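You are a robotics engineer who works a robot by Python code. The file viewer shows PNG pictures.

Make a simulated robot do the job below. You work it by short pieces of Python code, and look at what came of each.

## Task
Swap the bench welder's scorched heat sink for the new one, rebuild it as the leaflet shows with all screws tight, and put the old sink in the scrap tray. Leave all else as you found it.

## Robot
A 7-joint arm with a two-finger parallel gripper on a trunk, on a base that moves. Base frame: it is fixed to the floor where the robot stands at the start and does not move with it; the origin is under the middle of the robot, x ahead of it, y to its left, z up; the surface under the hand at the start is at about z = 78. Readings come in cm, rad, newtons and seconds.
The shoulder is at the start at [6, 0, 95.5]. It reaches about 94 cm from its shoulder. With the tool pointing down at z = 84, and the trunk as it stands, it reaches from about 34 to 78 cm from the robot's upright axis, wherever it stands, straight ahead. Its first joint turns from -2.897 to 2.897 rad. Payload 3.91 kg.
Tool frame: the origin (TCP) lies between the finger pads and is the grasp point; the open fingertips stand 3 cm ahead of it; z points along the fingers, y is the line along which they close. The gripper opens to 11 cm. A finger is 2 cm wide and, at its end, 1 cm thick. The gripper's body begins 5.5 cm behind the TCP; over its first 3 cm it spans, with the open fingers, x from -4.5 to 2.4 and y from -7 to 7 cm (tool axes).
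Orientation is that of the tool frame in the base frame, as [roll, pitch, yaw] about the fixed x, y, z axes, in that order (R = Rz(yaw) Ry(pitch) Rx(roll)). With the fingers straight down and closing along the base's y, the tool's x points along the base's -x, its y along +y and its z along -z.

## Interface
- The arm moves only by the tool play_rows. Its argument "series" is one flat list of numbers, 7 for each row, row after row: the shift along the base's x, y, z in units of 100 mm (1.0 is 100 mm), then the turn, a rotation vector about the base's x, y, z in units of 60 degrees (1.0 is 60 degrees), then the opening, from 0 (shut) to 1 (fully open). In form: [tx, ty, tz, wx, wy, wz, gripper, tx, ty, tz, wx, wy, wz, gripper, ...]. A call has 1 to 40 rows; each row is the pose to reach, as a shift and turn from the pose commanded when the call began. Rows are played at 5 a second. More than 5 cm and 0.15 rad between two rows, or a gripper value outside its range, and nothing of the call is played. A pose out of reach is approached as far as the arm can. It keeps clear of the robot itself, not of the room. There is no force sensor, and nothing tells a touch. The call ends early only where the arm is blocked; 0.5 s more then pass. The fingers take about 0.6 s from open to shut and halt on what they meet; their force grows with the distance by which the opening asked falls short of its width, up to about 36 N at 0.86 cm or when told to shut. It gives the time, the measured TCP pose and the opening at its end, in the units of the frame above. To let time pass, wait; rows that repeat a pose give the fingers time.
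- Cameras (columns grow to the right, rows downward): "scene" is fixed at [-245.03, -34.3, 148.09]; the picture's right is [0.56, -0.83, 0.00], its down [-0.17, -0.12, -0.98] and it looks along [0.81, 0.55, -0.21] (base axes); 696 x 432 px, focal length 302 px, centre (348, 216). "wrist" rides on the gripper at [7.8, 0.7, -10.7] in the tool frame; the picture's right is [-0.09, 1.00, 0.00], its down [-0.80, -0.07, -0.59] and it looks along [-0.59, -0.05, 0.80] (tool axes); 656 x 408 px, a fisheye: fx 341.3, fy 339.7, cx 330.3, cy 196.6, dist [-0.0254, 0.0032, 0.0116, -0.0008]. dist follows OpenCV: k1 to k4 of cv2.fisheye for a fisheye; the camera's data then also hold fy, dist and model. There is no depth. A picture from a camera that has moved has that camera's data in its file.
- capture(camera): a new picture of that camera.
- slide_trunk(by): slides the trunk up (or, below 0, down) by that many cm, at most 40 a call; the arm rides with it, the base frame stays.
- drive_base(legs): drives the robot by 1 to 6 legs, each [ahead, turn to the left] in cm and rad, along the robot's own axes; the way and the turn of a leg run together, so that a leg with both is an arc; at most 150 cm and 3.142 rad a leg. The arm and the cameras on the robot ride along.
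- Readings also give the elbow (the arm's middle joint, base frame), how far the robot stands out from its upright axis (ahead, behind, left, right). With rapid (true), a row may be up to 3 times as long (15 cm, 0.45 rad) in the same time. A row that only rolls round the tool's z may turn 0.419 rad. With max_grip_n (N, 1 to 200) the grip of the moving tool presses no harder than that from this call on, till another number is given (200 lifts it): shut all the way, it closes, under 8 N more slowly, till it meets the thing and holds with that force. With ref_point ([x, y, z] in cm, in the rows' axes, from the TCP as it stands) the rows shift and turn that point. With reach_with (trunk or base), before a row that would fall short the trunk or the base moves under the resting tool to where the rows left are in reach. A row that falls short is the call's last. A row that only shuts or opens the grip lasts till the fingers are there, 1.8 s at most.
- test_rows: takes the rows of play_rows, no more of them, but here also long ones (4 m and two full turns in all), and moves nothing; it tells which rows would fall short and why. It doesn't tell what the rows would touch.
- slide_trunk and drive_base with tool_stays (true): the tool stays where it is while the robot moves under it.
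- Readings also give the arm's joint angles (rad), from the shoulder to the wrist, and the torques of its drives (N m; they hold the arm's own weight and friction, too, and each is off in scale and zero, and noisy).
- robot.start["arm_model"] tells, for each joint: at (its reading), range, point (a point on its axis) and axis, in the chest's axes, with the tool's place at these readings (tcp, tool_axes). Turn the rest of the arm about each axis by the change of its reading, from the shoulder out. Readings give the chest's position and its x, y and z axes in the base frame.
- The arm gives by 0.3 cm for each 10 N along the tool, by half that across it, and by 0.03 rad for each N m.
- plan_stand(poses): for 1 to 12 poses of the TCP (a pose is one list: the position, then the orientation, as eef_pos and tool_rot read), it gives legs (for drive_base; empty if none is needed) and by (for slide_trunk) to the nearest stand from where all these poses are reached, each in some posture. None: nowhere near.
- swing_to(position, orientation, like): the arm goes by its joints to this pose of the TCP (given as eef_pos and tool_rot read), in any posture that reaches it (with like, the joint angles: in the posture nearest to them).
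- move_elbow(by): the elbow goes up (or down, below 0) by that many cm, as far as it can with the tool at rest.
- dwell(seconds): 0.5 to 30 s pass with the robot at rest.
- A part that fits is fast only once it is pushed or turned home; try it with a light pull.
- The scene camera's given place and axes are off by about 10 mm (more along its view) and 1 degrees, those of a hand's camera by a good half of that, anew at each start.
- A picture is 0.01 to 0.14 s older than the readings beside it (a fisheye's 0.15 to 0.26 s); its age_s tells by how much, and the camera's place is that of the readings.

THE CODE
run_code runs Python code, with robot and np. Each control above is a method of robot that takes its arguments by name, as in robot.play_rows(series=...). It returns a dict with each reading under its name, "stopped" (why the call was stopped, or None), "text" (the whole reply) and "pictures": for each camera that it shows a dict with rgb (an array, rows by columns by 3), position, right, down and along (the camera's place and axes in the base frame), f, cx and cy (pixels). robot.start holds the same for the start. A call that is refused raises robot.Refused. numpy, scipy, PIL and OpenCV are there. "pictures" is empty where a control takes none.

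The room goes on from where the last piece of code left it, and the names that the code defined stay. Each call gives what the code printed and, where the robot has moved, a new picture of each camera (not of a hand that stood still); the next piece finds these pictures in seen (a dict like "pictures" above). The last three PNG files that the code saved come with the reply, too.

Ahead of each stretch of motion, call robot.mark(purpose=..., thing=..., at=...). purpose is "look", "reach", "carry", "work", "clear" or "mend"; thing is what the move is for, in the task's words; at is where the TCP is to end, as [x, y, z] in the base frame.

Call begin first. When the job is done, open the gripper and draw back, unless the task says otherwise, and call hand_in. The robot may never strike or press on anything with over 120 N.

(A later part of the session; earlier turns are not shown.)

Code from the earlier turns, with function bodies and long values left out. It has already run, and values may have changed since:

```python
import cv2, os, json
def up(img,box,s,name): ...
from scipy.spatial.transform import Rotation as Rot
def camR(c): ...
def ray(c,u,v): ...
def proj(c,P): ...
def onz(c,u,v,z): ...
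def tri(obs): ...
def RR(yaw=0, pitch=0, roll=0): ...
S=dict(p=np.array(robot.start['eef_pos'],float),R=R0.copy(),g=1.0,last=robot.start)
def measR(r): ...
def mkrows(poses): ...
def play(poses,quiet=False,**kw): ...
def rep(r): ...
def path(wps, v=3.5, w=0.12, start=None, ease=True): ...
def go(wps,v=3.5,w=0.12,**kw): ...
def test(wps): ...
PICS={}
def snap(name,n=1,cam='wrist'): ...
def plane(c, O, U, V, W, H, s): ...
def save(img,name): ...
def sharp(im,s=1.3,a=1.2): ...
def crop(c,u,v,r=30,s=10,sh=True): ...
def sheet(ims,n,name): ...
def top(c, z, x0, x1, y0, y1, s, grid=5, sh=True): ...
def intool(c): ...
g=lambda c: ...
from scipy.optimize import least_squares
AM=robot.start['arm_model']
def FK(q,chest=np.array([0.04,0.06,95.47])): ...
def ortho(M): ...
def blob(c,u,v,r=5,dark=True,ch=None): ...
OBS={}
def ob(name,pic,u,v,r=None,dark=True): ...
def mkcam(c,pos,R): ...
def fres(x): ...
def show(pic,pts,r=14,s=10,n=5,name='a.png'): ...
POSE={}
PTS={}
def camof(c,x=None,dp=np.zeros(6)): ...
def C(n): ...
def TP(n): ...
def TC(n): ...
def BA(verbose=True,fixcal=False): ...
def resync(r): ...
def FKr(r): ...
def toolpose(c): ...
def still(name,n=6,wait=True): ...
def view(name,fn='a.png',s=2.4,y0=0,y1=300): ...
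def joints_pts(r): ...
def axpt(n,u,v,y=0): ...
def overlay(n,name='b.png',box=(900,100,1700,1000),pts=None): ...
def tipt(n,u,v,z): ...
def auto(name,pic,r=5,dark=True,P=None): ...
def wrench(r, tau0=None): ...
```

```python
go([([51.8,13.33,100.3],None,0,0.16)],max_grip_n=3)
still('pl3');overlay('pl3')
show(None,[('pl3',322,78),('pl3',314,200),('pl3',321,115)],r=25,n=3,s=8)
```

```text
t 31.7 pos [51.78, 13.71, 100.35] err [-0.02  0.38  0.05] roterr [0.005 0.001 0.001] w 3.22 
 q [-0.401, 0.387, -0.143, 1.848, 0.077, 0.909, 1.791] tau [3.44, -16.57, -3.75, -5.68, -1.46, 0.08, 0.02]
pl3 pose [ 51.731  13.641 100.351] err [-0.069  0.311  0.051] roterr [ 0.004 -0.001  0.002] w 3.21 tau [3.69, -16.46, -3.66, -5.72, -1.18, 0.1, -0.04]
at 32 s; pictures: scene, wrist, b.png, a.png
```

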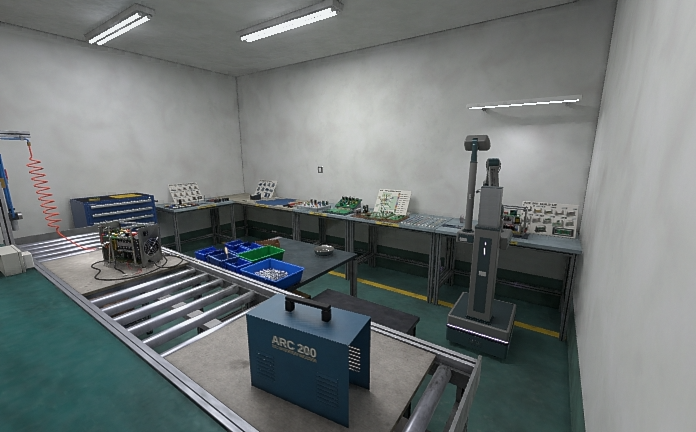

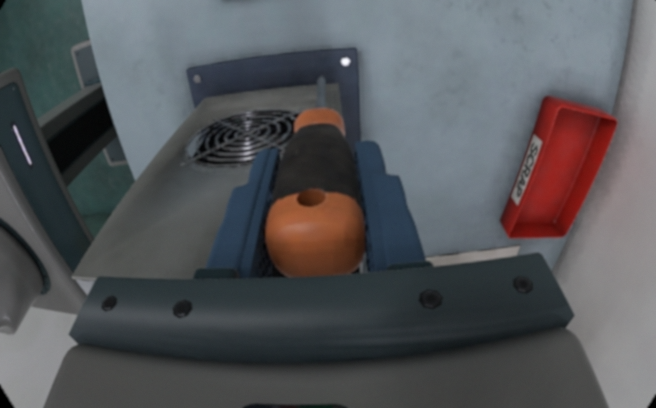

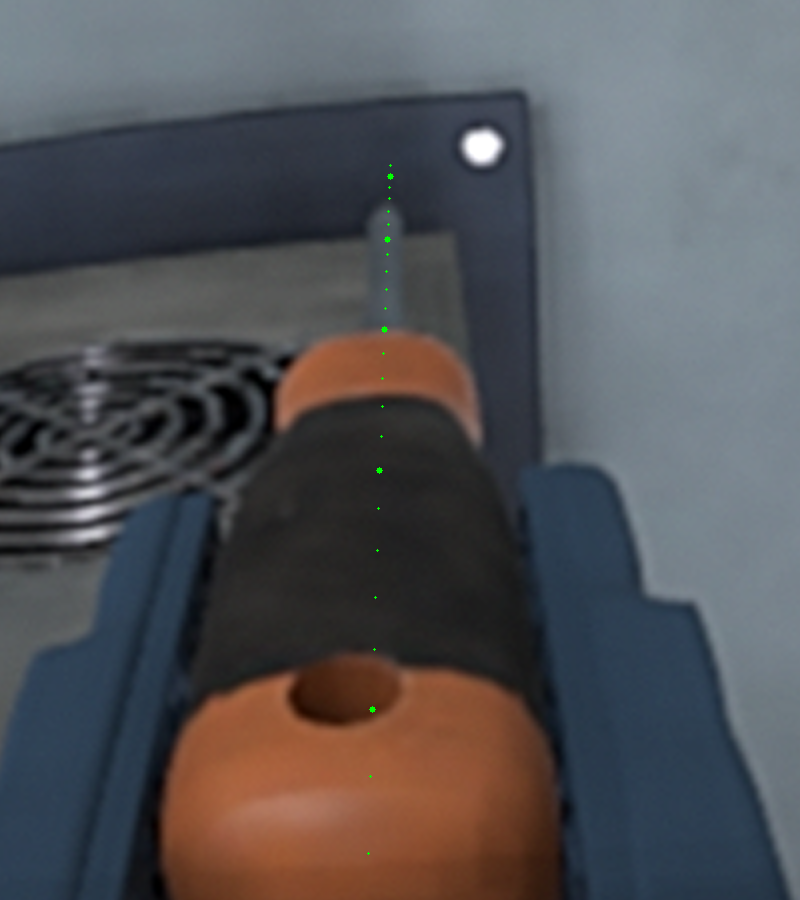

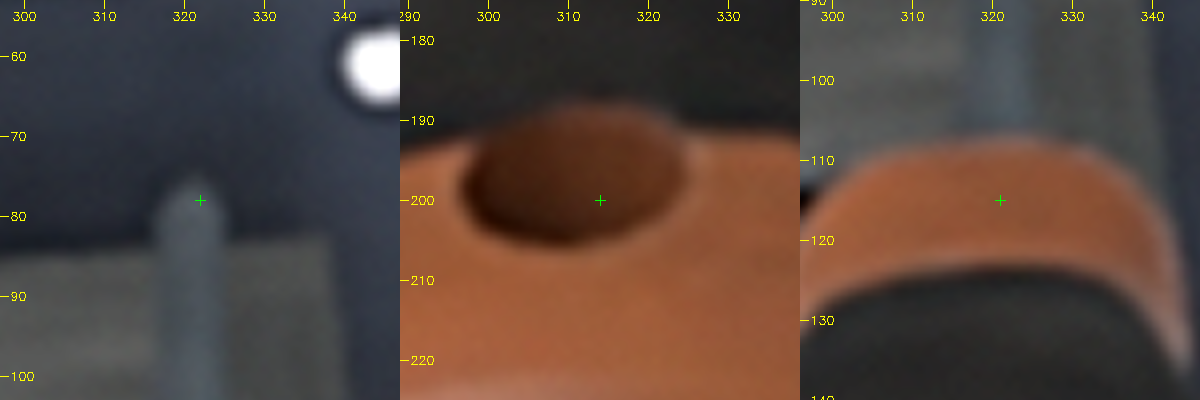

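```python
robot.mark(purpose='carry',thing='screwdriver to the far left screw',at=[52.2,11,122])
ps=[(S['p']+[0,0.2,0],S['R'],0)]*2
ps+=path([([51.8,15,101.5],RR(-90),0,1.0),([52,15,119],RR(-135),0),([52.2,13,122.2],RR(-145),0,2.2),([52.2,11,122],RR(-150),0,1.2)],v=3.5,w=0.14,start=ps[-1])
play(ps,max_grip_n=200)
still('h1');view('h1');overlay('h1')
```

```text
t 35.4 pos [52.23, 10.97, 122.0] err [ 0.03 -0.03  0.  ] roterr [0.004 0.001 0.003] w 3.11 
 q [-0.503, 0.239, -0.342, 1.426, 0.086, 1.491, 2.777] tau [-0.29, -14.78, -0.31, -7.49, -0.07, -0.03, -0.02]
h1 pose [ 52.164  11.023 121.999] err [-0.036  0.023 -0.001] roterr [0.005 0.    0.005] w 3.11 tau [-0.13, -14.39, -0.47, -7.46, -0.04, 0.01, -0.01]
at 36 s; pictures: scene, wrist, a.png, b.png
```

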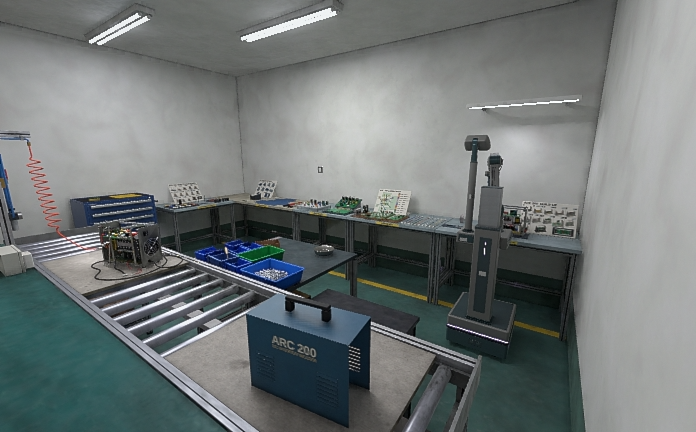

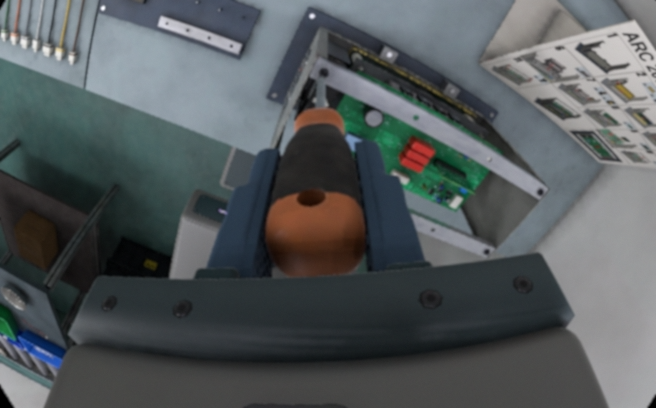

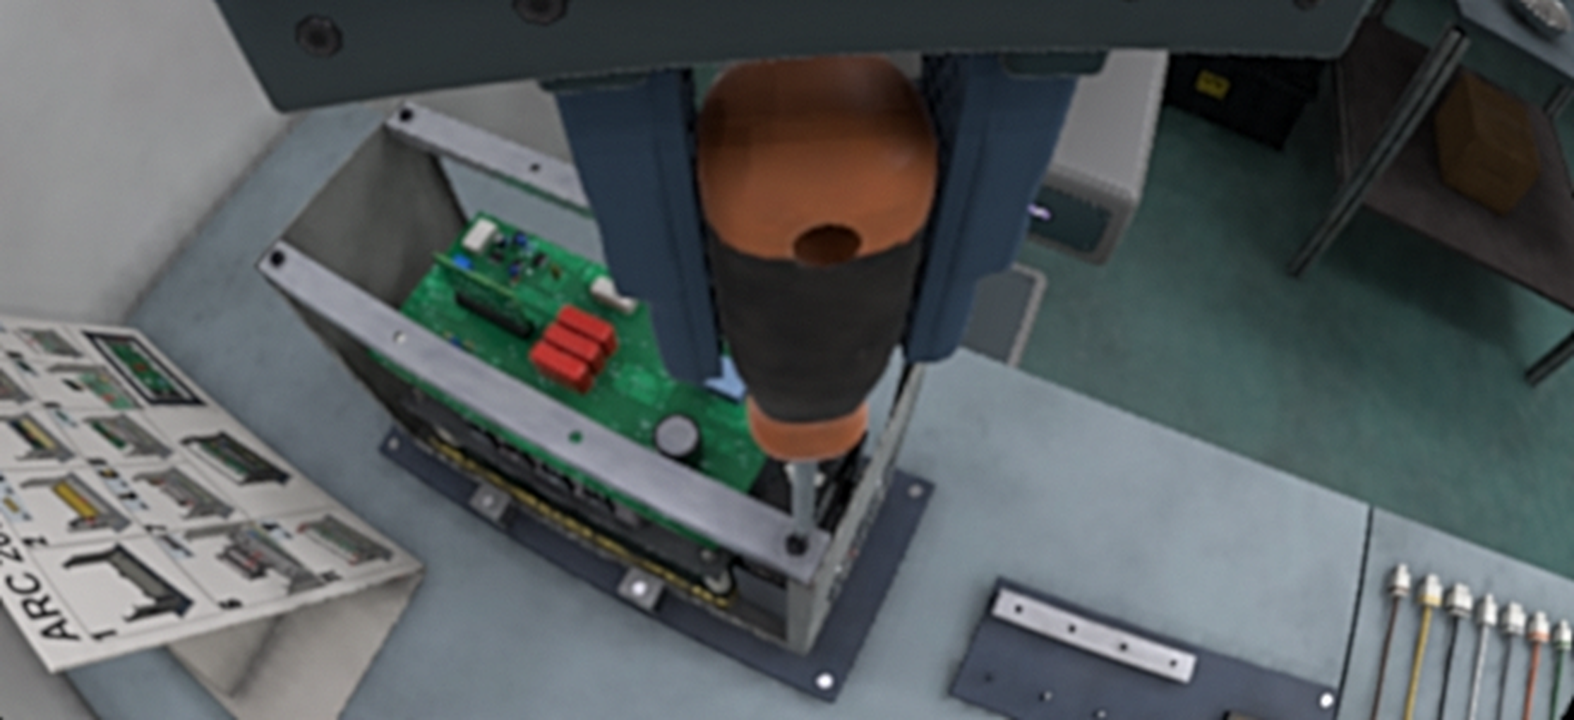

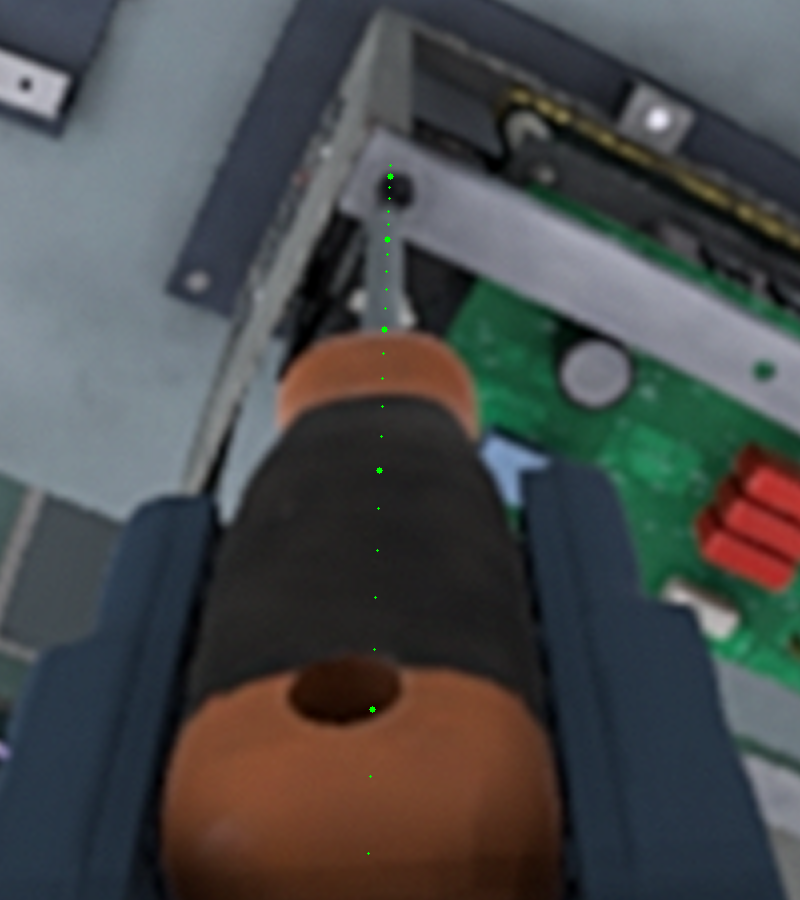

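```python
auto('boltC','h1',6,False);auto('boltD','h1',5,False)
for n in('h2','h3','h4'): auto(n,'h1',3)
auto('h1','h1',3,P=[44.73,23.73,79.42])
auto('sFR','h1',6);auto('sNR','h1',6,P=[41.095,-18.488,102.83])
auto('boltB','h1',4,False)
ob('rFa','w0',338.9,249.2);ob('rFb','w0',457.3,240);ob('rNa','w0',328.7,123.2);ob('rNb','w0',479.5,117.4)
show(None,[('h1',323,72),('h1',*OBS['sFR']['h1']),('h1',*OBS['sNR']['h1']),('h1',416,117),('h1',489,159),('h1',433,230),('ov1',122,111),('ov1',48,131),('ov1',6,27),('h1',*OBS['h1']['h1'])])
```

```text
boltC h1 [311.9  15.8] [311.63  15.64]
boltD h1 [274.1  95.4] [273.9   94.95]
h2 h1 [208.9  37.7] [208.8   37.45]
h3 h1 [187.3  30.1] [187.3   29.85]
h4 h1 [166.5  23.3] [166.67  23.05]
h1 h1 [231.2  45.9] [230.95  45.68]
sFR h1 [541.4 190.8] [540.37 192.09]
sNR h1 [487.4 250.8] [486.48 251.67]
boltB h1 [102.6   7.6] [102.54   7.69]
at 36 s; pictures: a.png
```

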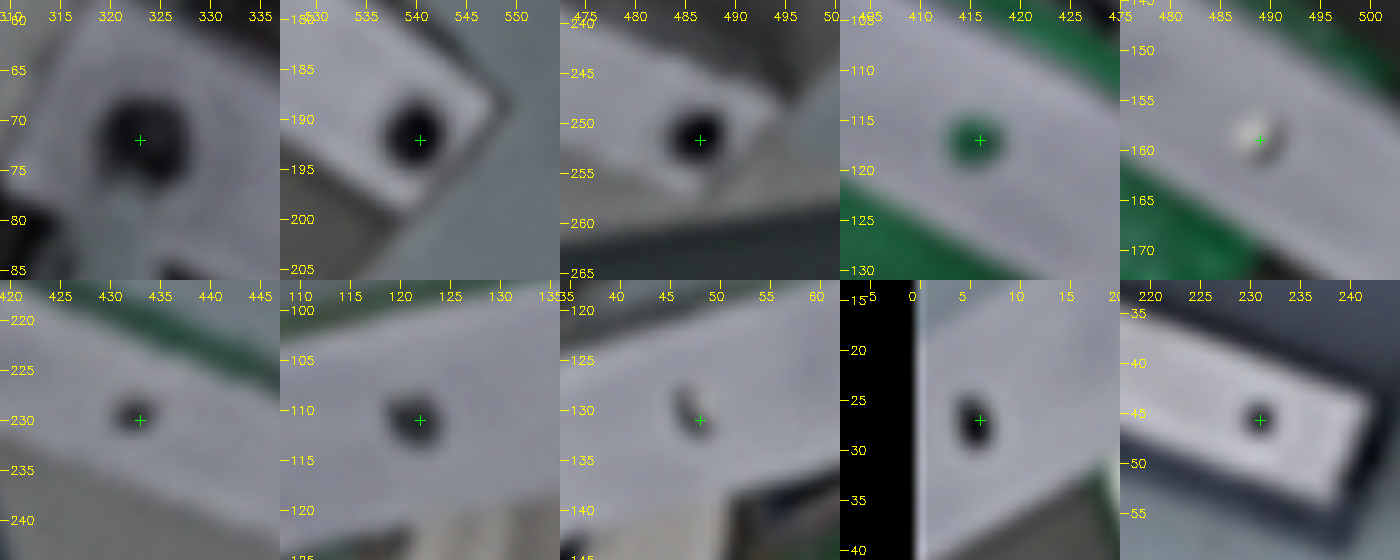

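```python
ob('sFL','h1',323.3,72.2);ob('rFb','h1',415.5,117.2);ob('rFa','h1',488.9,159);ob('rNa','h1',432.4,229.6);ob('rFb','ov1',121.4,111);ob('rNa','ov1',5.4,27.2)
BA();print(POSE['h1'])
print('NL',onz(C('w0'),586.1,120.6,PTS['sFL'][2]))
print(tipt('h1',321,77,17.1),tipt('h1',310.8,197,-1.9))
```

```text
cal [-0.118  0.287  0.384 -0.015  0.007 -0.01  -0.031 -0.055  0.098] sd [0.037 0.022 0.06  0.001 0.001 0.001] cost 43.29543568334097 98
h2 [44.748 27.714 79.398] [0.042 0.039 0.094] {}
h3 [44.779 31.698 79.392] [0.044 0.041 0.101] {}
h4 [44.782 35.69  79.362] [0.046 0.046 0.11 ] {}
h1 [44.72  23.728 79.432] [0.045 0.046 0.112] {}
boltD [39.387 14.116 79.105] [0.041 0.042 0.082] {}
boltA [50.68  49.518 78.81 ] [0.079 0.121 0.177] {}
boltB [44.036 49.516 78.819] [0.058 0.105 0.15 ] {}
boltC [53.961 14.007 79.076] [0.035 0.037 0.073] {}
sFL [ 52.154  10.956 103.   ] [0.034 0.034 0.075] {}
sFR [ 52.017 -18.471 103.009] [0.062 0.058 0.088] {}
sNR [ 41.011 -18.406 102.954] [0.054 0.066 0.101] {}
hole [63.288 19.942 81.247] [0.086 0.035 0.091] {}
np1 [68.527 37.872 85.532] [0.056 0.054 0.071] {'ov1': [0.9, -0.3]}
np2 [76.381 39.338 85.548] [0.086 0.067 0.076] {}
nb1 [67.593 36.116 77.923] [0.08  0.059 0.091] {}
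nb2 [67.025 38.861 78.02 ] [0.077 0.067 0.092] {}
nt1 [67.048 38.926 84.906] [0.081 0.087 0.077] {}
nt2 [67.356 35.877 84.959] [0.077 0.071 0.074] {}
epFb [53.073 12.21  80.162] [0.057 0.056 0.125] {'pl1': [-0.7, 0.4], 'pad1b': [1.3, 0.1]}
epNb [40.169 12.373 80.269] [0.042 0.05  0.086] {}
epFt [ 53.116  12.223 102.948] [0.048 0.042 0.083] {}
rFa [ 52.055  -8.744 102.87 ] [0.052 0.041 0.082] {}
rFb [ 52.112   1.255 102.906] [0.038 0.035 0.076] {}
rNa [ 41.049  -8.687 102.872] [0.045 0.041 0.086] {}
[ 0.017 -0.022  0.021 -0.     0.     0.   ]
NL [ 41.143  11.017 103.   ]
[ 0.015 -0.059 17.1  ] [ 1.649 -0.013 -1.9  ]
at 36 s; pictures: none, as the robot has not moved
```

```python
SC=dict(FL=np.array([52.154,10.956]),FR=np.array([52.02,-18.47]),NR=np.array([41.01,-18.41]),NL=np.array([41.143,11.02]))
PTS['sNL']=np.array([41.143,11.02,103.0])
TIP=np.array([0.08,-0.06,17.13])
KIND=dict(boltA=(5,False),boltB=(5,False),boltC=(6,False),boltD=(6,False),h1=(3,True),h2=(3,True),h3=(3,True),h4=(3,True))
def occluded(uv):
    u,v=uv
    if v<7 or u<8 or u>648 or v>250: return True
    if 185<u<440 and v>135: return True
    if 290<u<350 and v>100: return True
    if 312<u<332 and v>66: return True
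    return False
def localize(n,names,tol=2.5,verbose=False):
    c=PICS[n];obs=[]
    for k in names:
        uv=proj(C(n),PTS[k])
        if occluded(uv): continue
        r_,d_=KIND.get(k,(6,True))
        try: o=np.array(blob(c,uv[0],uv[1],r_,d_))
        except Exception: continue
        if np.all(np.isfinite(o)) and np.linalg.norm(o-uv)<tol: obs.append((k,o))
    if not obs: return []
    X=np.array([PTS[k] for k,o in obs]);U=np.array([o for k,o in obs])
    s=least_squares(lambda d:np.r_[d[:3]/0.04,d[3:]/0.0013,((proj(camof(c,dp=d),X)-U)/0.3).ravel()],np.zeros(6),loss='soft_l1',f_scale=2)
    POSE[n]=s.x
    if verbose: print([(k,np.round(proj(C(n),PTS[k])-o,1).tolist()) for k,o in obs],s.x)
    return obs
LM=['boltA','boltB','boltC','boltD','h1','h2','h3','h4','sFR','sNR','sNL']
def tipw(n):
    P,R=TP(n);return P+R@TIP
def tcp_for(xy,z,R): return np.r_[xy,z]-R@TIP
print(tipw('h1'))
e=tipw('h1')-(S['p']+S['R']@TIP);print(e)
robot.mark(purpose='reach',thing='far left screw',at=[52.15,10.96,120.8])
go([(tcp_for(SC['FL']-e[:2],103.7,S['R']),None,0,0.6)])
still('h2');localize('h2',LM,verbose=True);print(tipw('h2'))
show(None,[('h1',322,76),('h2',322,76)],r=20,n=2,s=14)
```

```text
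[ 52.215  11.172 104.89 ]
[-0.024  0.08   0.02 ]
t 36.8 pos [52.31, 10.68, 120.9] err [ 0.171 -0.104  0.07 ] roterr [0.005 0.003 0.004] w 3.11 
 q [-0.499, 0.239, -0.342, 1.459, 0.086, 1.457, 2.77] tau [0.63, -14.31, -0.65, -7.71, 0.06, -0.04, -0.01]
h2 pose [ 52.201  10.718 120.891] err [ 0.062 -0.066  0.061] roterr [0.005 0.001 0.005] w 3.11 tau [0.16, -14.93, -0.44, -7.65, 0.01, 0.01, 0.02]
[('boltB', [-0.1, -0.1]), ('boltC', [-0.0, 0.1]), ('boltD', [0.5, -1.2]), ('h1', [0.2, 0.1]), ('h2', [-0.1, 0.1]), ('h3', [-0.1, 0.1]), ('h4', [-0.1, 0.1]), ('sFR', [0.1, 0.1])] [ 0.023 -0.015  0.003 -0.    -0.001  0.001]
[ 52.266  10.883 103.764]
at 37 s; pictures: scene, wrist, a.png
```

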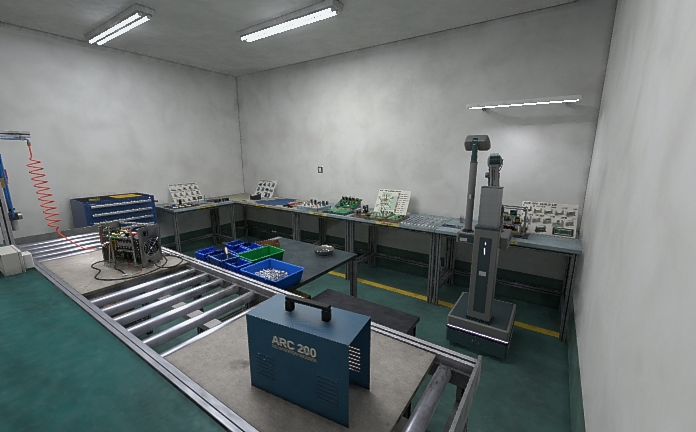

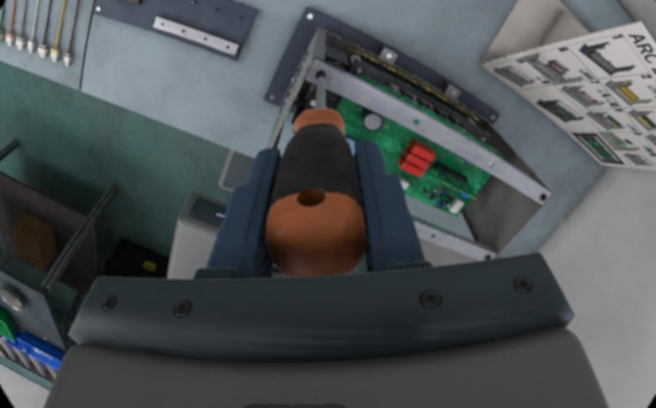

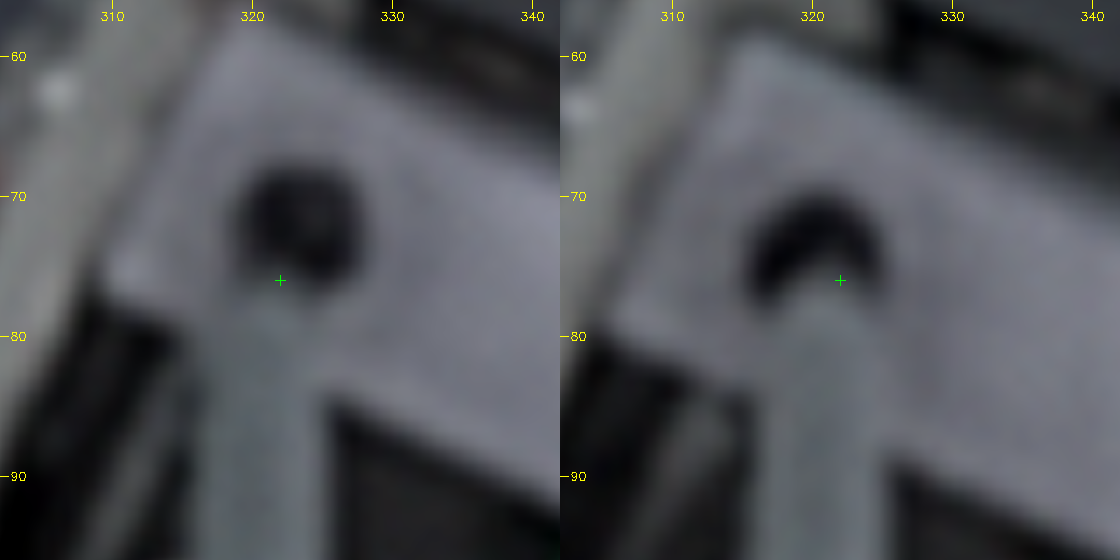

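```python
tau_free=np.array([0.0,-14.8,-0.45,-7.6,0,0,0])
robot.mark(purpose='work',thing='far left screw',at=[52.15,10.96,120.1])
P1=S['p']+[-0.08,0.05,0];P1[2]=102.9+17.13
go([(P1,None,0,0.3)])
still('h3');localize('h3',LM,verbose=True);print(tipw('h3'),wrench(S['last'],tau_free))
show(None,[('h2',322,76),('h3',322,76)],r=20,n=2,s=14)
```

```text
t 38.2 pos [51.94, 10.79, 120.24] err [-0.119 -0.044  0.21 ] roterr [ 0.006 -0.003 -0.001] w 3.11 
 q [-0.504, 0.234, -0.342, 1.485, 0.082, 1.433, 2.779] tau [-0.15, -12.52, -0.58, -5.75, -0.09, 0.28, 0.02]
h3 pose [ 51.965  10.781 120.204] err [-0.094 -0.052  0.174] roterr [ 0.004 -0.001 -0.001] w 3.11 tau [0.17, -12.33, -0.47, -6.01, -0.02, 0.14, 0.0]
[('boltB', [0.0, -0.1]), ('boltC', [0.2, 0.1]), ('boltD', [0.1, -0.0]), ('h1', [0.1, -0.1]), ('h2', [-0.1, -0.0]), ('h3', [-0.2, -0.1]), ('h4', [-0.0, 0.0]), ('sFR', [0.1, -0.0])] [ 0.041 -0.007  0.001 -0.    -0.002 -0.   ]
[ 52.096  10.931 103.075] [ 1.427 -0.094 -4.16  -0.02   0.427  0.001]
at 39 s; pictures: scene, wrist, a.png
```

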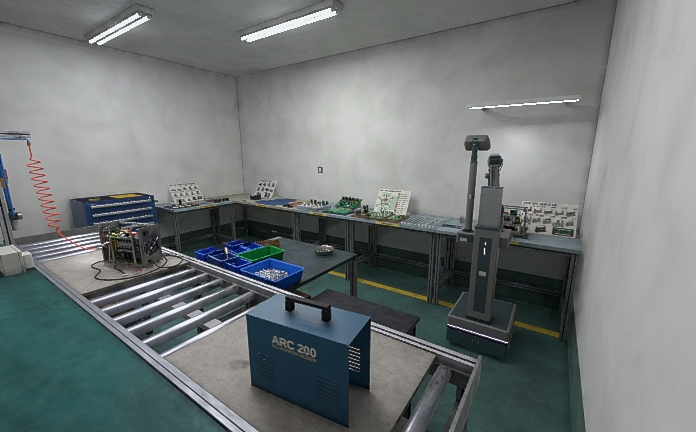

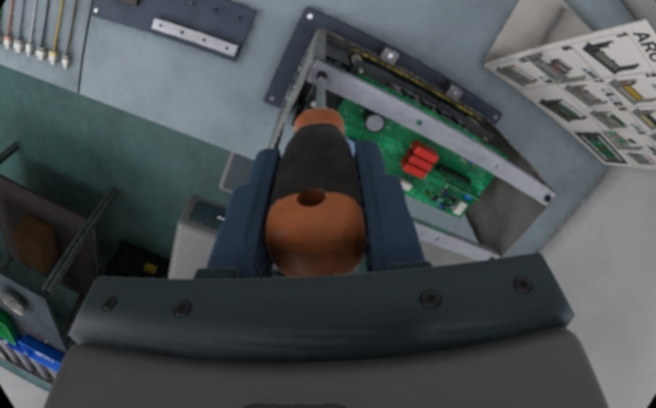

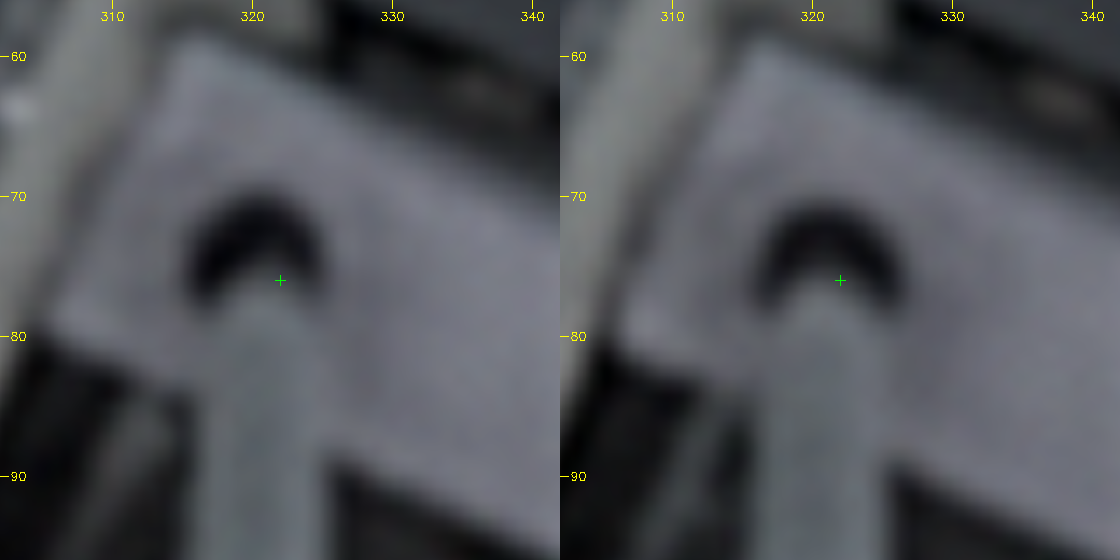

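```python
def yaw_of(R): return np.degrees(np.arctan2(-R[1,0],-R[0,0]))
def brief(r,tag=''):
    P,R=FKr(r);P=(P+r['eef_pos'])/2
    print(tag,'t',r['clock'],'tip',P+R@TIP,'dyaw %.3f'%Rot.from_matrix(R@S['R'].T).as_rotvec()[2],'w',r['gripper_width'],'q7',r['joint angles'][6],'tau',r['joint torques'])
S['yaw']=-150
P1=S['p'].copy();P1[2]=119.85
for y in(-135,-120,-105,-90,-75,-60):
    r=go([(P1,RR(y),0)],w=0.14,quiet=True);brief(r,y)
    if r['stopped']: break
S['yaw']=y
still('h4',wait=False)
show(None,[('h3',322,76),('h4',322,76)],r=20,n=2,s=14)
```

```text
-135 t 39.4 tip [ 52.127  11.047 103.053] dyaw -0.001 w 3.11 q7 2.529 tau [0.19, -10.92, 0.12, -5.75, 0.19, -0.22, -0.03]
-120 t 40.2 tip [ 52.126  11.031 103.064] dyaw -0.001 w 3.11 q7 2.274 tau [0.42, -11.78, -0.04, -5.1, 0.0, -0.19, -0.02]
-105 t 41.0 tip [ 52.075  10.994 103.078] dyaw -0.001 w 3.11 q7 2.016 tau [-0.36, -11.85, 0.33, -4.93, -0.09, -0.2, -0.02]
-90 t 42.0 tip [ 51.979  10.943 102.915] dyaw 0.001 w 3.11 q7 1.758 tau [0.59, -12.35, 0.04, -5.2, 0.03, 0.26, -0.03]
-75 t 42.8 tip [ 51.994  10.885 102.968] dyaw -0.004 w 3.11 q7 1.503 tau [-0.36, -12.03, 0.3, -5.73, -0.22, 0.32, -0.07]
-60 t 43.6 tip [ 52.053  10.912 102.917] dyaw -0.002 w 3.11 q7 1.255 tau [0.59, -13.16, -0.02, -6.31, 0.01, 0.41, -0.06]
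h4 pose [ 52.068  10.889 120.09 ] err [0.009 0.055 0.24 ] roterr [-0.003 -0.006 -0.002] w 3.11 tau [0.59, -13.16, -0.02, -6.31, 0.01, 0.41, -0.06]
at 44 s; pictures: scene, wrist, a.png
```

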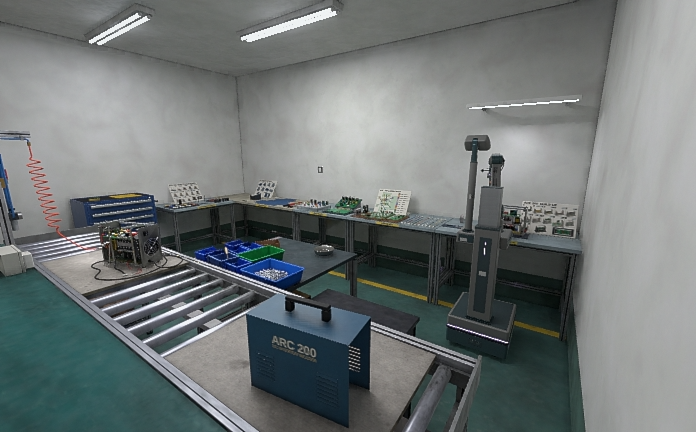

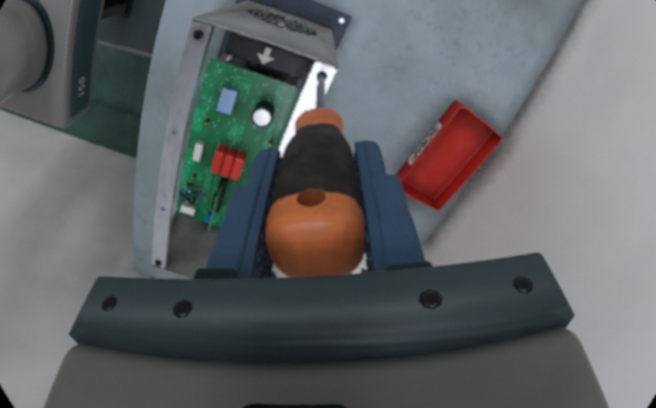

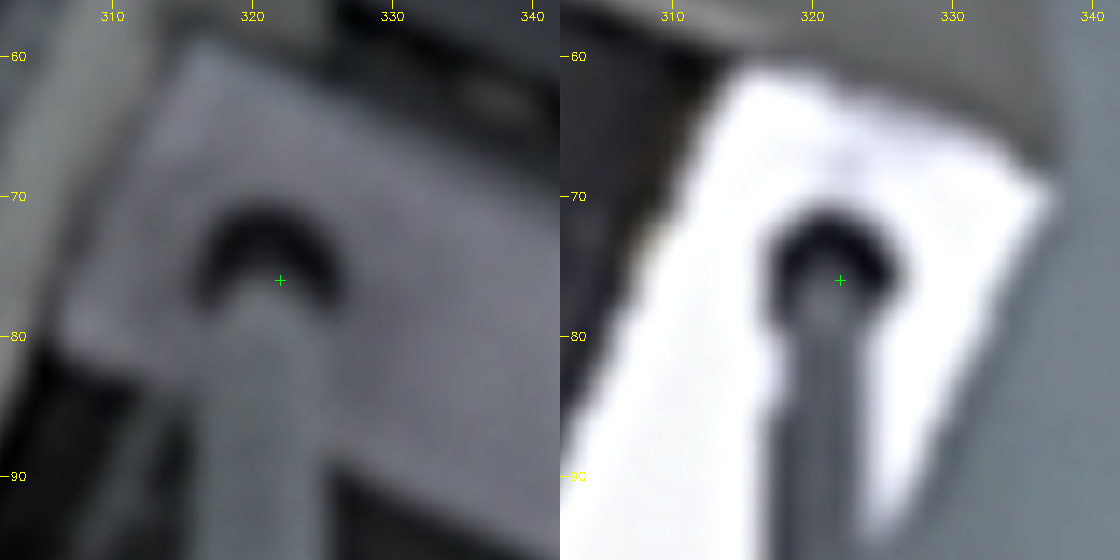

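```python
def roll(y0,y1,P,w=0.40,z1=None):
    n=int(np.ceil(abs(np.radians(y1-y0))/w));P=np.array(P,float)
    return [(P+[0,0,0 if z1 is None else (z1-P[2])*i/n],RR(y0+(y1-y0)*i/n),S['g']) for i in range(1,n+1)]
P1=np.r_[SC['FL'],119.87]
r=go([(P1,RR(-45),0)],w=0.14,quiet=True);brief(r,-45)
for y0,y1 in((-45,30),(30,105),(105,180)):
    r=play(roll(y0,y1,P1),quiet=True);brief(r,y1)
    if r['stopped']: break
S['yaw']=y1
still('h5');localize('h5',LM,verbose=True);print(tipw('h5'))
show(None,[('h3',322,76),('h5',322,76)],r=20,n=2,s=14)
```

```text
-45 t 44.4 tip [ 52.03   10.915 102.949] dyaw -0.002 w 3.11 q7 0.998 tau [-0.08, -12.49, 0.33, -5.31, -0.05, -0.05, -0.01]
30 t 45.5 tip [ 52.182  10.861 102.969] dyaw -0.002 w 3.11 q7 -0.281 tau [-0.07, -11.82, 0.53, -5.64, -0.14, 0.37, -0.02]
105 t 46.7 tip [ 52.142  10.88  103.015] dyaw -0.002 w 3.11 q7 -1.555 tau [-0.53, -10.42, 0.98, -5.06, -0.07, 0.14, 0.05]
180 t 48.0 tip [ 52.135  10.984 103.007] dyaw -0.001 w 3.11 q7 -2.836 tau [-0.38, -12.37, 1.39, -5.64, 0.03, -0.27, 0.01]
h5 pose [ 52.086  10.89  120.164] err [-0.068 -0.066  0.294] roterr [-0.002  0.004 -0.   ] w 3.11 tau [-0.09, -12.24, 1.12, -5.67, 0.15, -0.1, -0.04]
[('boltA', [-0.1, -0.3]), ('boltB', [0.0, -0.1]), ('boltC', [0.1, -0.1]), ('h1', [0.0, 0.1]), ('h2', [0.1, 0.1]), ('h3', [-0.2, 0.0]), ('h4', [0.1, 0.2]), ('sFR', [0.2, -0.1]), ('sNR', [-0.3, -0.1])] [ 0.02  -0.001 -0.017  0.    -0.001  0.   ]
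[ 52.121  10.926 103.016]
at 48 s; pictures: scene, wrist, a.png
```

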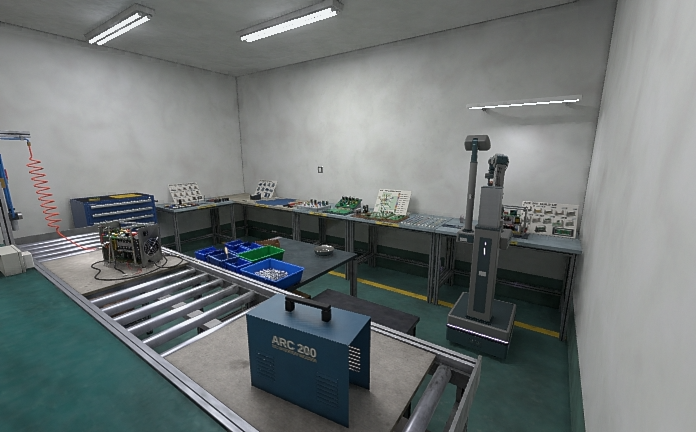

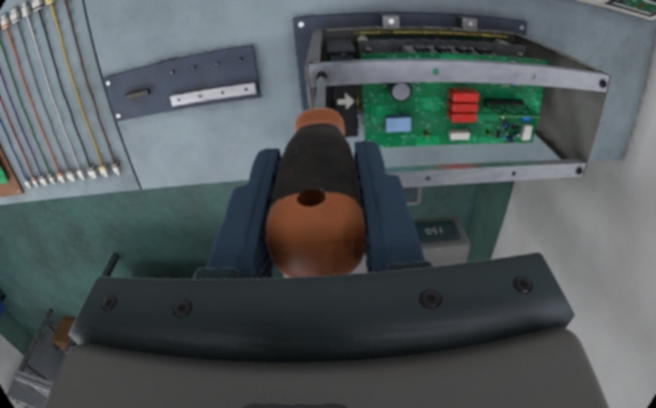

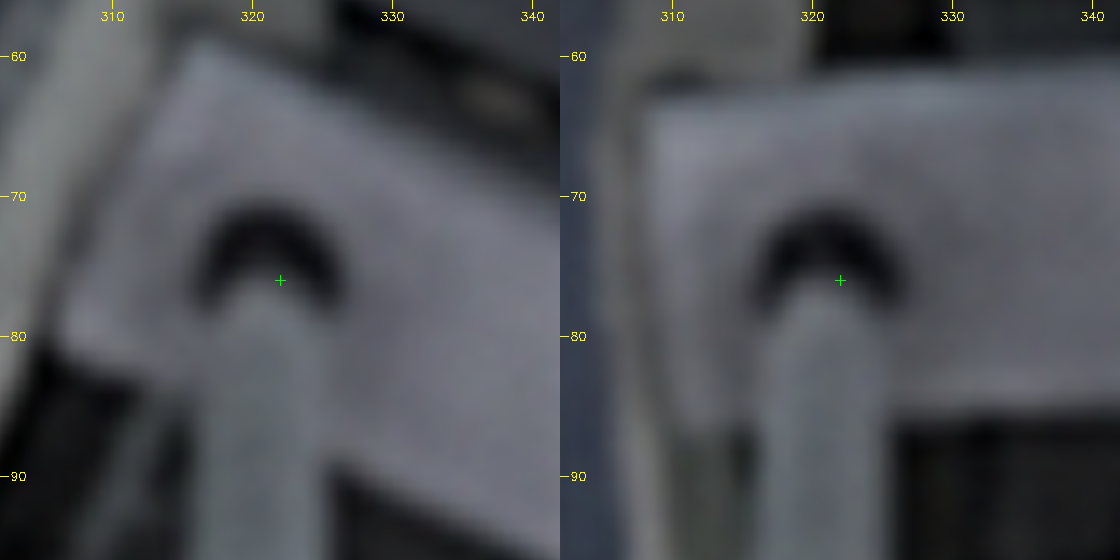

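```python
robot.mark(purpose='work',thing='far left screw',at=[52.15,10.96,122])
Pup=np.r_[SC['FL'],122.0]
ps=path([(Pup,None,0,0.8)])+roll(180,-150,Pup)
r=play(ps,quiet=True);brief(r);S['yaw']=-150
still('h6',10);localize('h6',LM,verbose=True);print(tipw('h6'))
def big(n,P,r=9,s=28,gain=2.2,z=None):
    c=C(n);uv=proj(c,P);cc=dict(c);cc['rgb']=np.clip(c['rgb'].astype(float)*gain,0,255).astype(np.uint8)
    o=crop(cc,uv[0],uv[1],r,s);cv2.drawMarker(o,(int(r*s),int(r*s)),(0,255,0),cv2.MARKER_CROSS,10,1);return o
sheet([big('h1',PTS['sFL']),big('h6',PTS['sFL']),big('w0',PTS['sNR']),big('ov1',PTS['sFL']),big('leaf1',PTS['sFR']),big('h4',PTS['sNL'])],3,'a.png')
```

```text
t 52.5 tip [ 52.049  11.17  104.76 ] dyaw 0.004 w 3.11 q7 2.791 tau [0.38, -14.62, -0.38, -7.88, 0.09, 0.11, -0.03]
h6 pose [ 52.107  10.988 121.946] err [-0.047  0.032 -0.054] roterr [-0.001  0.003  0.007] w 3.11 tau [0.11, -14.95, -0.24, -7.4, -0.02, 0.04, -0.05]
[('boltC', [0.1, -0.0]), ('boltD', [0.1, 0.1]), ('h1', [0.0, 0.0]), ('h2', [0.0, -0.0]), ('h3', [-0.2, -0.1]), ('h4', [0.0, -0.0]), ('sFR', [-0.0, -0.1])] [ 0.021 -0.007 -0.009 -0.    -0.001  0.   ]
[ 52.127  11.051 104.806]
at 53 s; pictures: scene, wrist, a.png
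```

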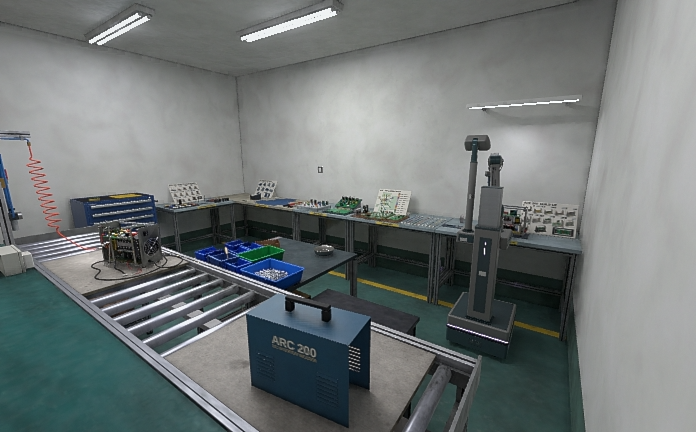

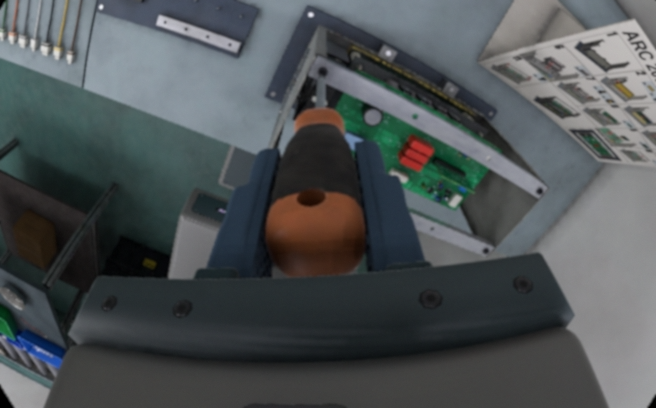

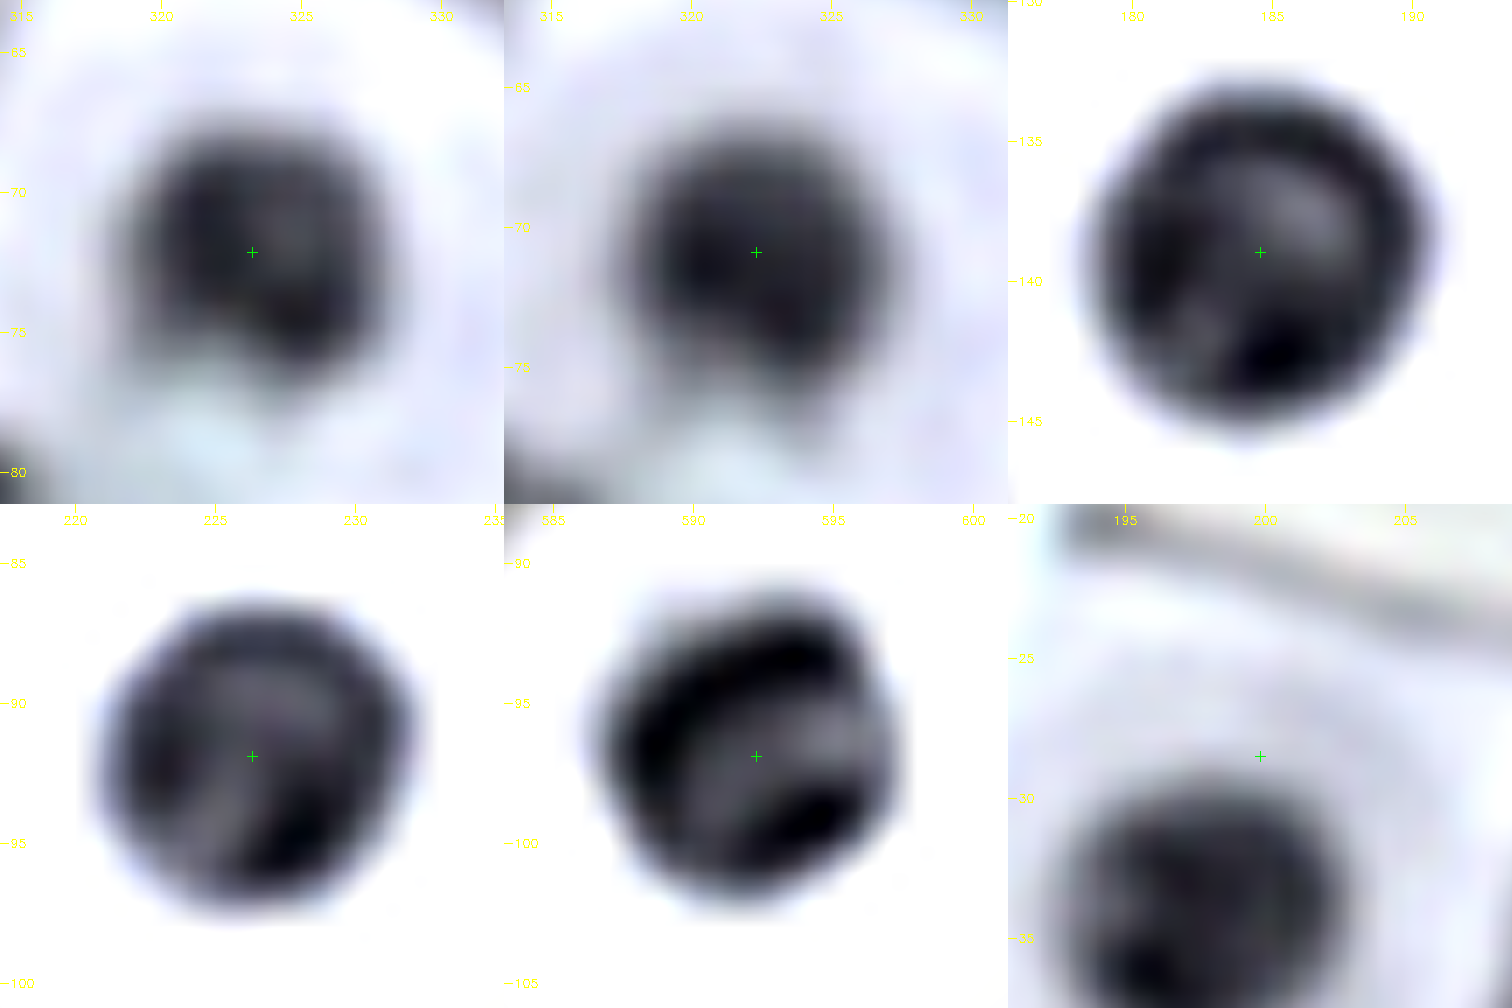

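```python
robot.mark(purpose='work',thing='far left screw',at=[52.15,10.96,120])
P1=tcp_for(SC['FL']-[0,0.03],102.8,RR(-150))
r=go([(P1+[0,0,0.9],None,0,0.7),(P1,None,0,0.3)],quiet=True);brief(r,'down')
P1=np.r_[SC['FL'],119.9]
for y0,y1 in((-150,-115),(-115,-85),(-85,-60),(-60,60),(60,180)):
    r=play(roll(y0,y1,P1,w=0.2 if y0<-70 else 0.4),quiet=True);brief(r,y1)
    if r['stopped']: break
S['yaw']=y1
still('h7');localize('h7',LM,verbose=True);print(tipw('h7'))
```

```text
down t 54.3 tip [ 52.041  11.003 103.145] dyaw -0.002 w 3.11 q7 2.793 tau [-0.43, -10.7, 0.13, -5.49, -0.11, 0.06, 0.03]
-115 t 55.6 tip [ 52.019  10.936 103.142] dyaw -0.008 w 3.11 q7 2.204 tau [-0.55, -10.48, 0.75, -4.49, 0.26, -0.3, 0.06]
-85 t 56.6 tip [ 52.022  10.909 103.11 ] dyaw -0.008 w 3.11 q7 1.695 tau [-0.61, -10.53, 0.88, -4.44, 0.37, 0.26, 0.0]
-60 t 57.7 tip [ 52.034  10.928 102.938] dyaw -0.002 w 3.11 q7 1.262 tau [-0.12, -11.81, 0.94, -5.0, 0.38, -0.02, -0.03]
60 t 59.3 tip [ 52.198  10.979 103.028] dyaw -0.003 w 3.11 q7 -0.78 tau [-0.54, -11.41, 1.01, -4.84, -0.07, -0.09, 0.0]
180 t 61.0 tip [ 52.151  11.044 103.04 ] dyaw 0.002 w 3.11 q7 -2.826 tau [0.17, -11.48, 1.36, -4.89, -0.06, -0.24, -0.02]
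h7 pose [ 52.018  10.971 120.199] err [-0.136  0.015  0.299] roterr [-0.004  0.001  0.002] w 3.11 tau [-0.34, -11.03, 1.06, -5.21, 0.13, -0.15, 0.0]
[('boltA', [-0.3, -0.5]), ('boltB', [0.1, 0.2]), ('boltC', [0.1, -0.1]), ('h1', [0.2, 0.1]), ('h2', [-0.1, -0.0]), ('h3', [-0.0, 0.0]), ('h4', [0.1, 0.2]), ('sFR', [0.2, -0.1]), ('sNR', [-0.2, -0.1])] [ 0.012 -0.016  0.009 -0.    -0.     0.   ]
[ 52.1    10.944 103.078]
at 61 s; pictures: scene, wrist
```

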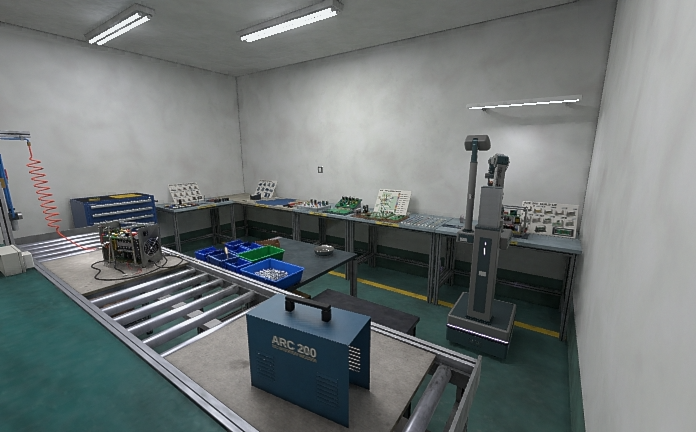

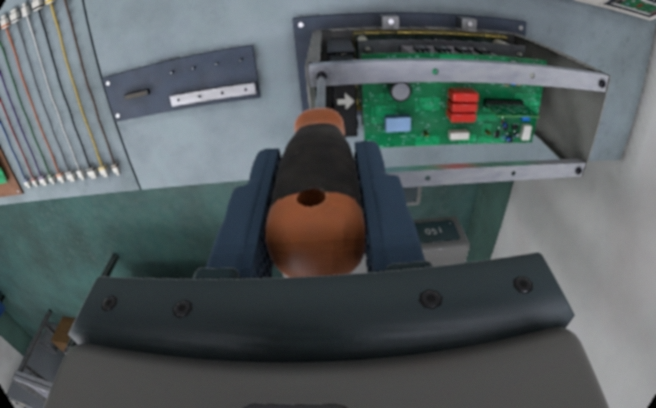

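```python
KIND.update(rFa=(4,True),rFb=(4,True),rNa=(4,True))
def relpose(a,b):
    # tool pose of picture b against picture a, from tracked features at known depths
    ga=cv2.cvtColor(PICS[a]['rgb'],cv2.COLOR_RGB2GRAY);gb=cv2.cvtColor(PICS[b]['rgb'],cv2.COLOR_RGB2GRAY)
    return ga,gb
ga,gb=relpose('h5','h7')
def trk(ga,gb,pts,w=15):
    p0=np.array(pts,np.float32).reshape(-1,1,2)
    p1,st,er=cv2.calcOpticalFlowPyrLK(ga,gb,p0,None,winSize=(w,w),maxLevel=1,criteria=(3,50,0.001))
    return (p1-p0).reshape(-1,2)
pts=[(311,197),(321,112),(320,73),(310,65),(436,71),(532,76),(602,83),(579,170),(429,178),(301,23),(108,83),(463,100),(400,91),(345,102)]
for a,b in zip(pts,trk(ga,gb,pts,11)): print(a,b)
ga,gb=relpose('h1','h6')
pts=[(311,197),(321,112),(323,71),(319,59),(415,117),(540,192),(311,15)]
for a,b in zip(pts,trk(ga,gb,pts,11)): print(a,b)
sheet([big('h5',PTS['sFL'],14,18,1.5),big('h7',PTS['sFL'],14,18,1.5)],2,'a.png')
```

```text
(311, 197) [0.118 0.882]
(321, 112) [0.857 0.726]
(320, 73) [0.172 0.1  ]
(310, 65) [-0.37  -0.358]
(436, 71) [-0.169 -0.043]
(532, 76) [-0.854  0.046]
(602, 83) [-0.711 -0.078]
(579, 170) [-0.523 -0.169]
(429, 178) [-0.326 -0.061]
(301, 23) [-0.295  0.308]
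(108, 83) [-0.212  0.109]
(463, 100) [-1.59  -0.081]
(400, 91) [ 0.638 -1.293]
(345, 102) [-0.357  0.047]
(311, 197) [-0.158  0.806]
(321, 112) [-0.777  0.111]
(323, 71) [-1.076 -1.242]
(319, 59) [-1.094 -0.927]
(415, 117) [-0.875 -1.09 ]
(540, 192) [-0.608 -0.965]
(311, 15) [-1.299 -1.375]
at 61 s; pictures: a.png
```

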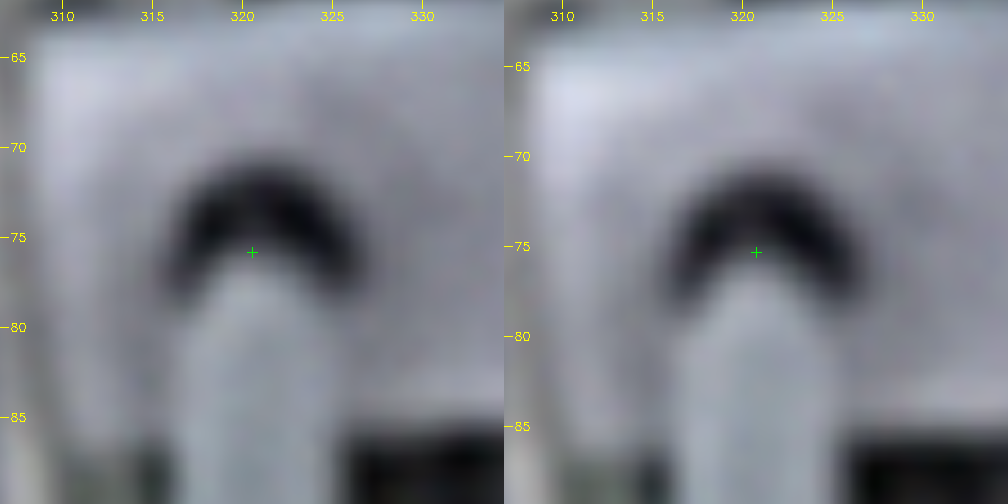

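```python
TIP=np.array([0.06,0.02,17.13]);SC['FL']=np.array([52.13,10.94])
robot.mark(purpose='work',thing='far left screw',at=[52.13,10.94,120])
Pup=np.r_[SC['FL'],121.1]
P1=tcp_for(SC['FL'],102.9,RR(-122))
ps=path([(Pup,None,0,0.5)])+roll(180,-122,Pup)
ps+=path([(P1+[0,0,0.6],RR(-122),0,0.6),(P1,None,0,0.3)],start=ps[-1])
r=play(ps,quiet=True);brief(r,'down')
P1=np.r_[SC['FL'],120.0]
for y0,y1 in((-122,-105),(-105,-88),(-88,-58),(-58,180)):
    r=play(roll(y0,y1,P1,w=0.2 if y0<-70 else 0.4),quiet=True);brief(r,y1)
    if r['stopped']: break
S['yaw']=y1
still('h8');localize('h8',LM,verbose=True);print(tipw('h8'))
sheet([big('h5',PTS['sFL'],14,18,1.5),big('h8',PTS['sFL'],14,18,1.5)],2,'a.png')
```

```text
down t 65.7 tip [ 52.112  10.895 103.242] dyaw -0.002 w 3.11 q7 2.328 tau [-0.3, -12.71, -0.12, -5.57, 0.42, -0.2, -0.02]
-105 t 66.4 tip [ 52.109  10.894 103.241] dyaw -0.002 w 3.11 q7 2.037 tau [-0.68, -11.94, 0.95, -5.93, 0.3, 0.22, 0.01]
-88 t 67.2 tip [ 52.16   10.97  103.116] dyaw -0.001 w 3.11 q7 1.747 tau [-0.47, -12.09, 0.47, -6.01, 0.02, 0.0, 0.04]
-58 t 68.2 tip [ 52.208  10.948 103.165] dyaw -0.001 w 3.11 q7 1.234 tau [0.55, -12.3, 0.5, -5.47, 0.2, -0.04, 0.01]
180 t 70.7 tip [ 52.132  10.965 103.075] dyaw -0.002 w 3.11 q7 -2.817 tau [-0.55, -11.39, 1.38, -4.69, 0.15, -0.02, -0.02]
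h8 pose [ 51.958  10.955 120.198] err [-0.172  0.015  0.198] roterr [-0.003 -0.005 -0.003] w 3.11 tau [-0.28, -11.41, 1.39, -5.03, 0.06, -0.05, 0.02]
[('boltA', [-0.3, -0.2]), ('boltB', [-0.1, -0.1]), ('boltC', [0.1, -0.0]), ('h1', [0.0, 0.2]), ('h2', [0.0, -0.1]), ('h3', [0.0, 0.2]), ('h4', [0.0, 0.2]), ('sFR', [0.4, 0.0]), ('sNR', [-0.2, -0.0])] [-0.009 -0.019  0.046 -0.     0.    -0.001]
[ 52.091  10.865 103.115]
at 71 s; pictures: scene, wrist, a.png
```

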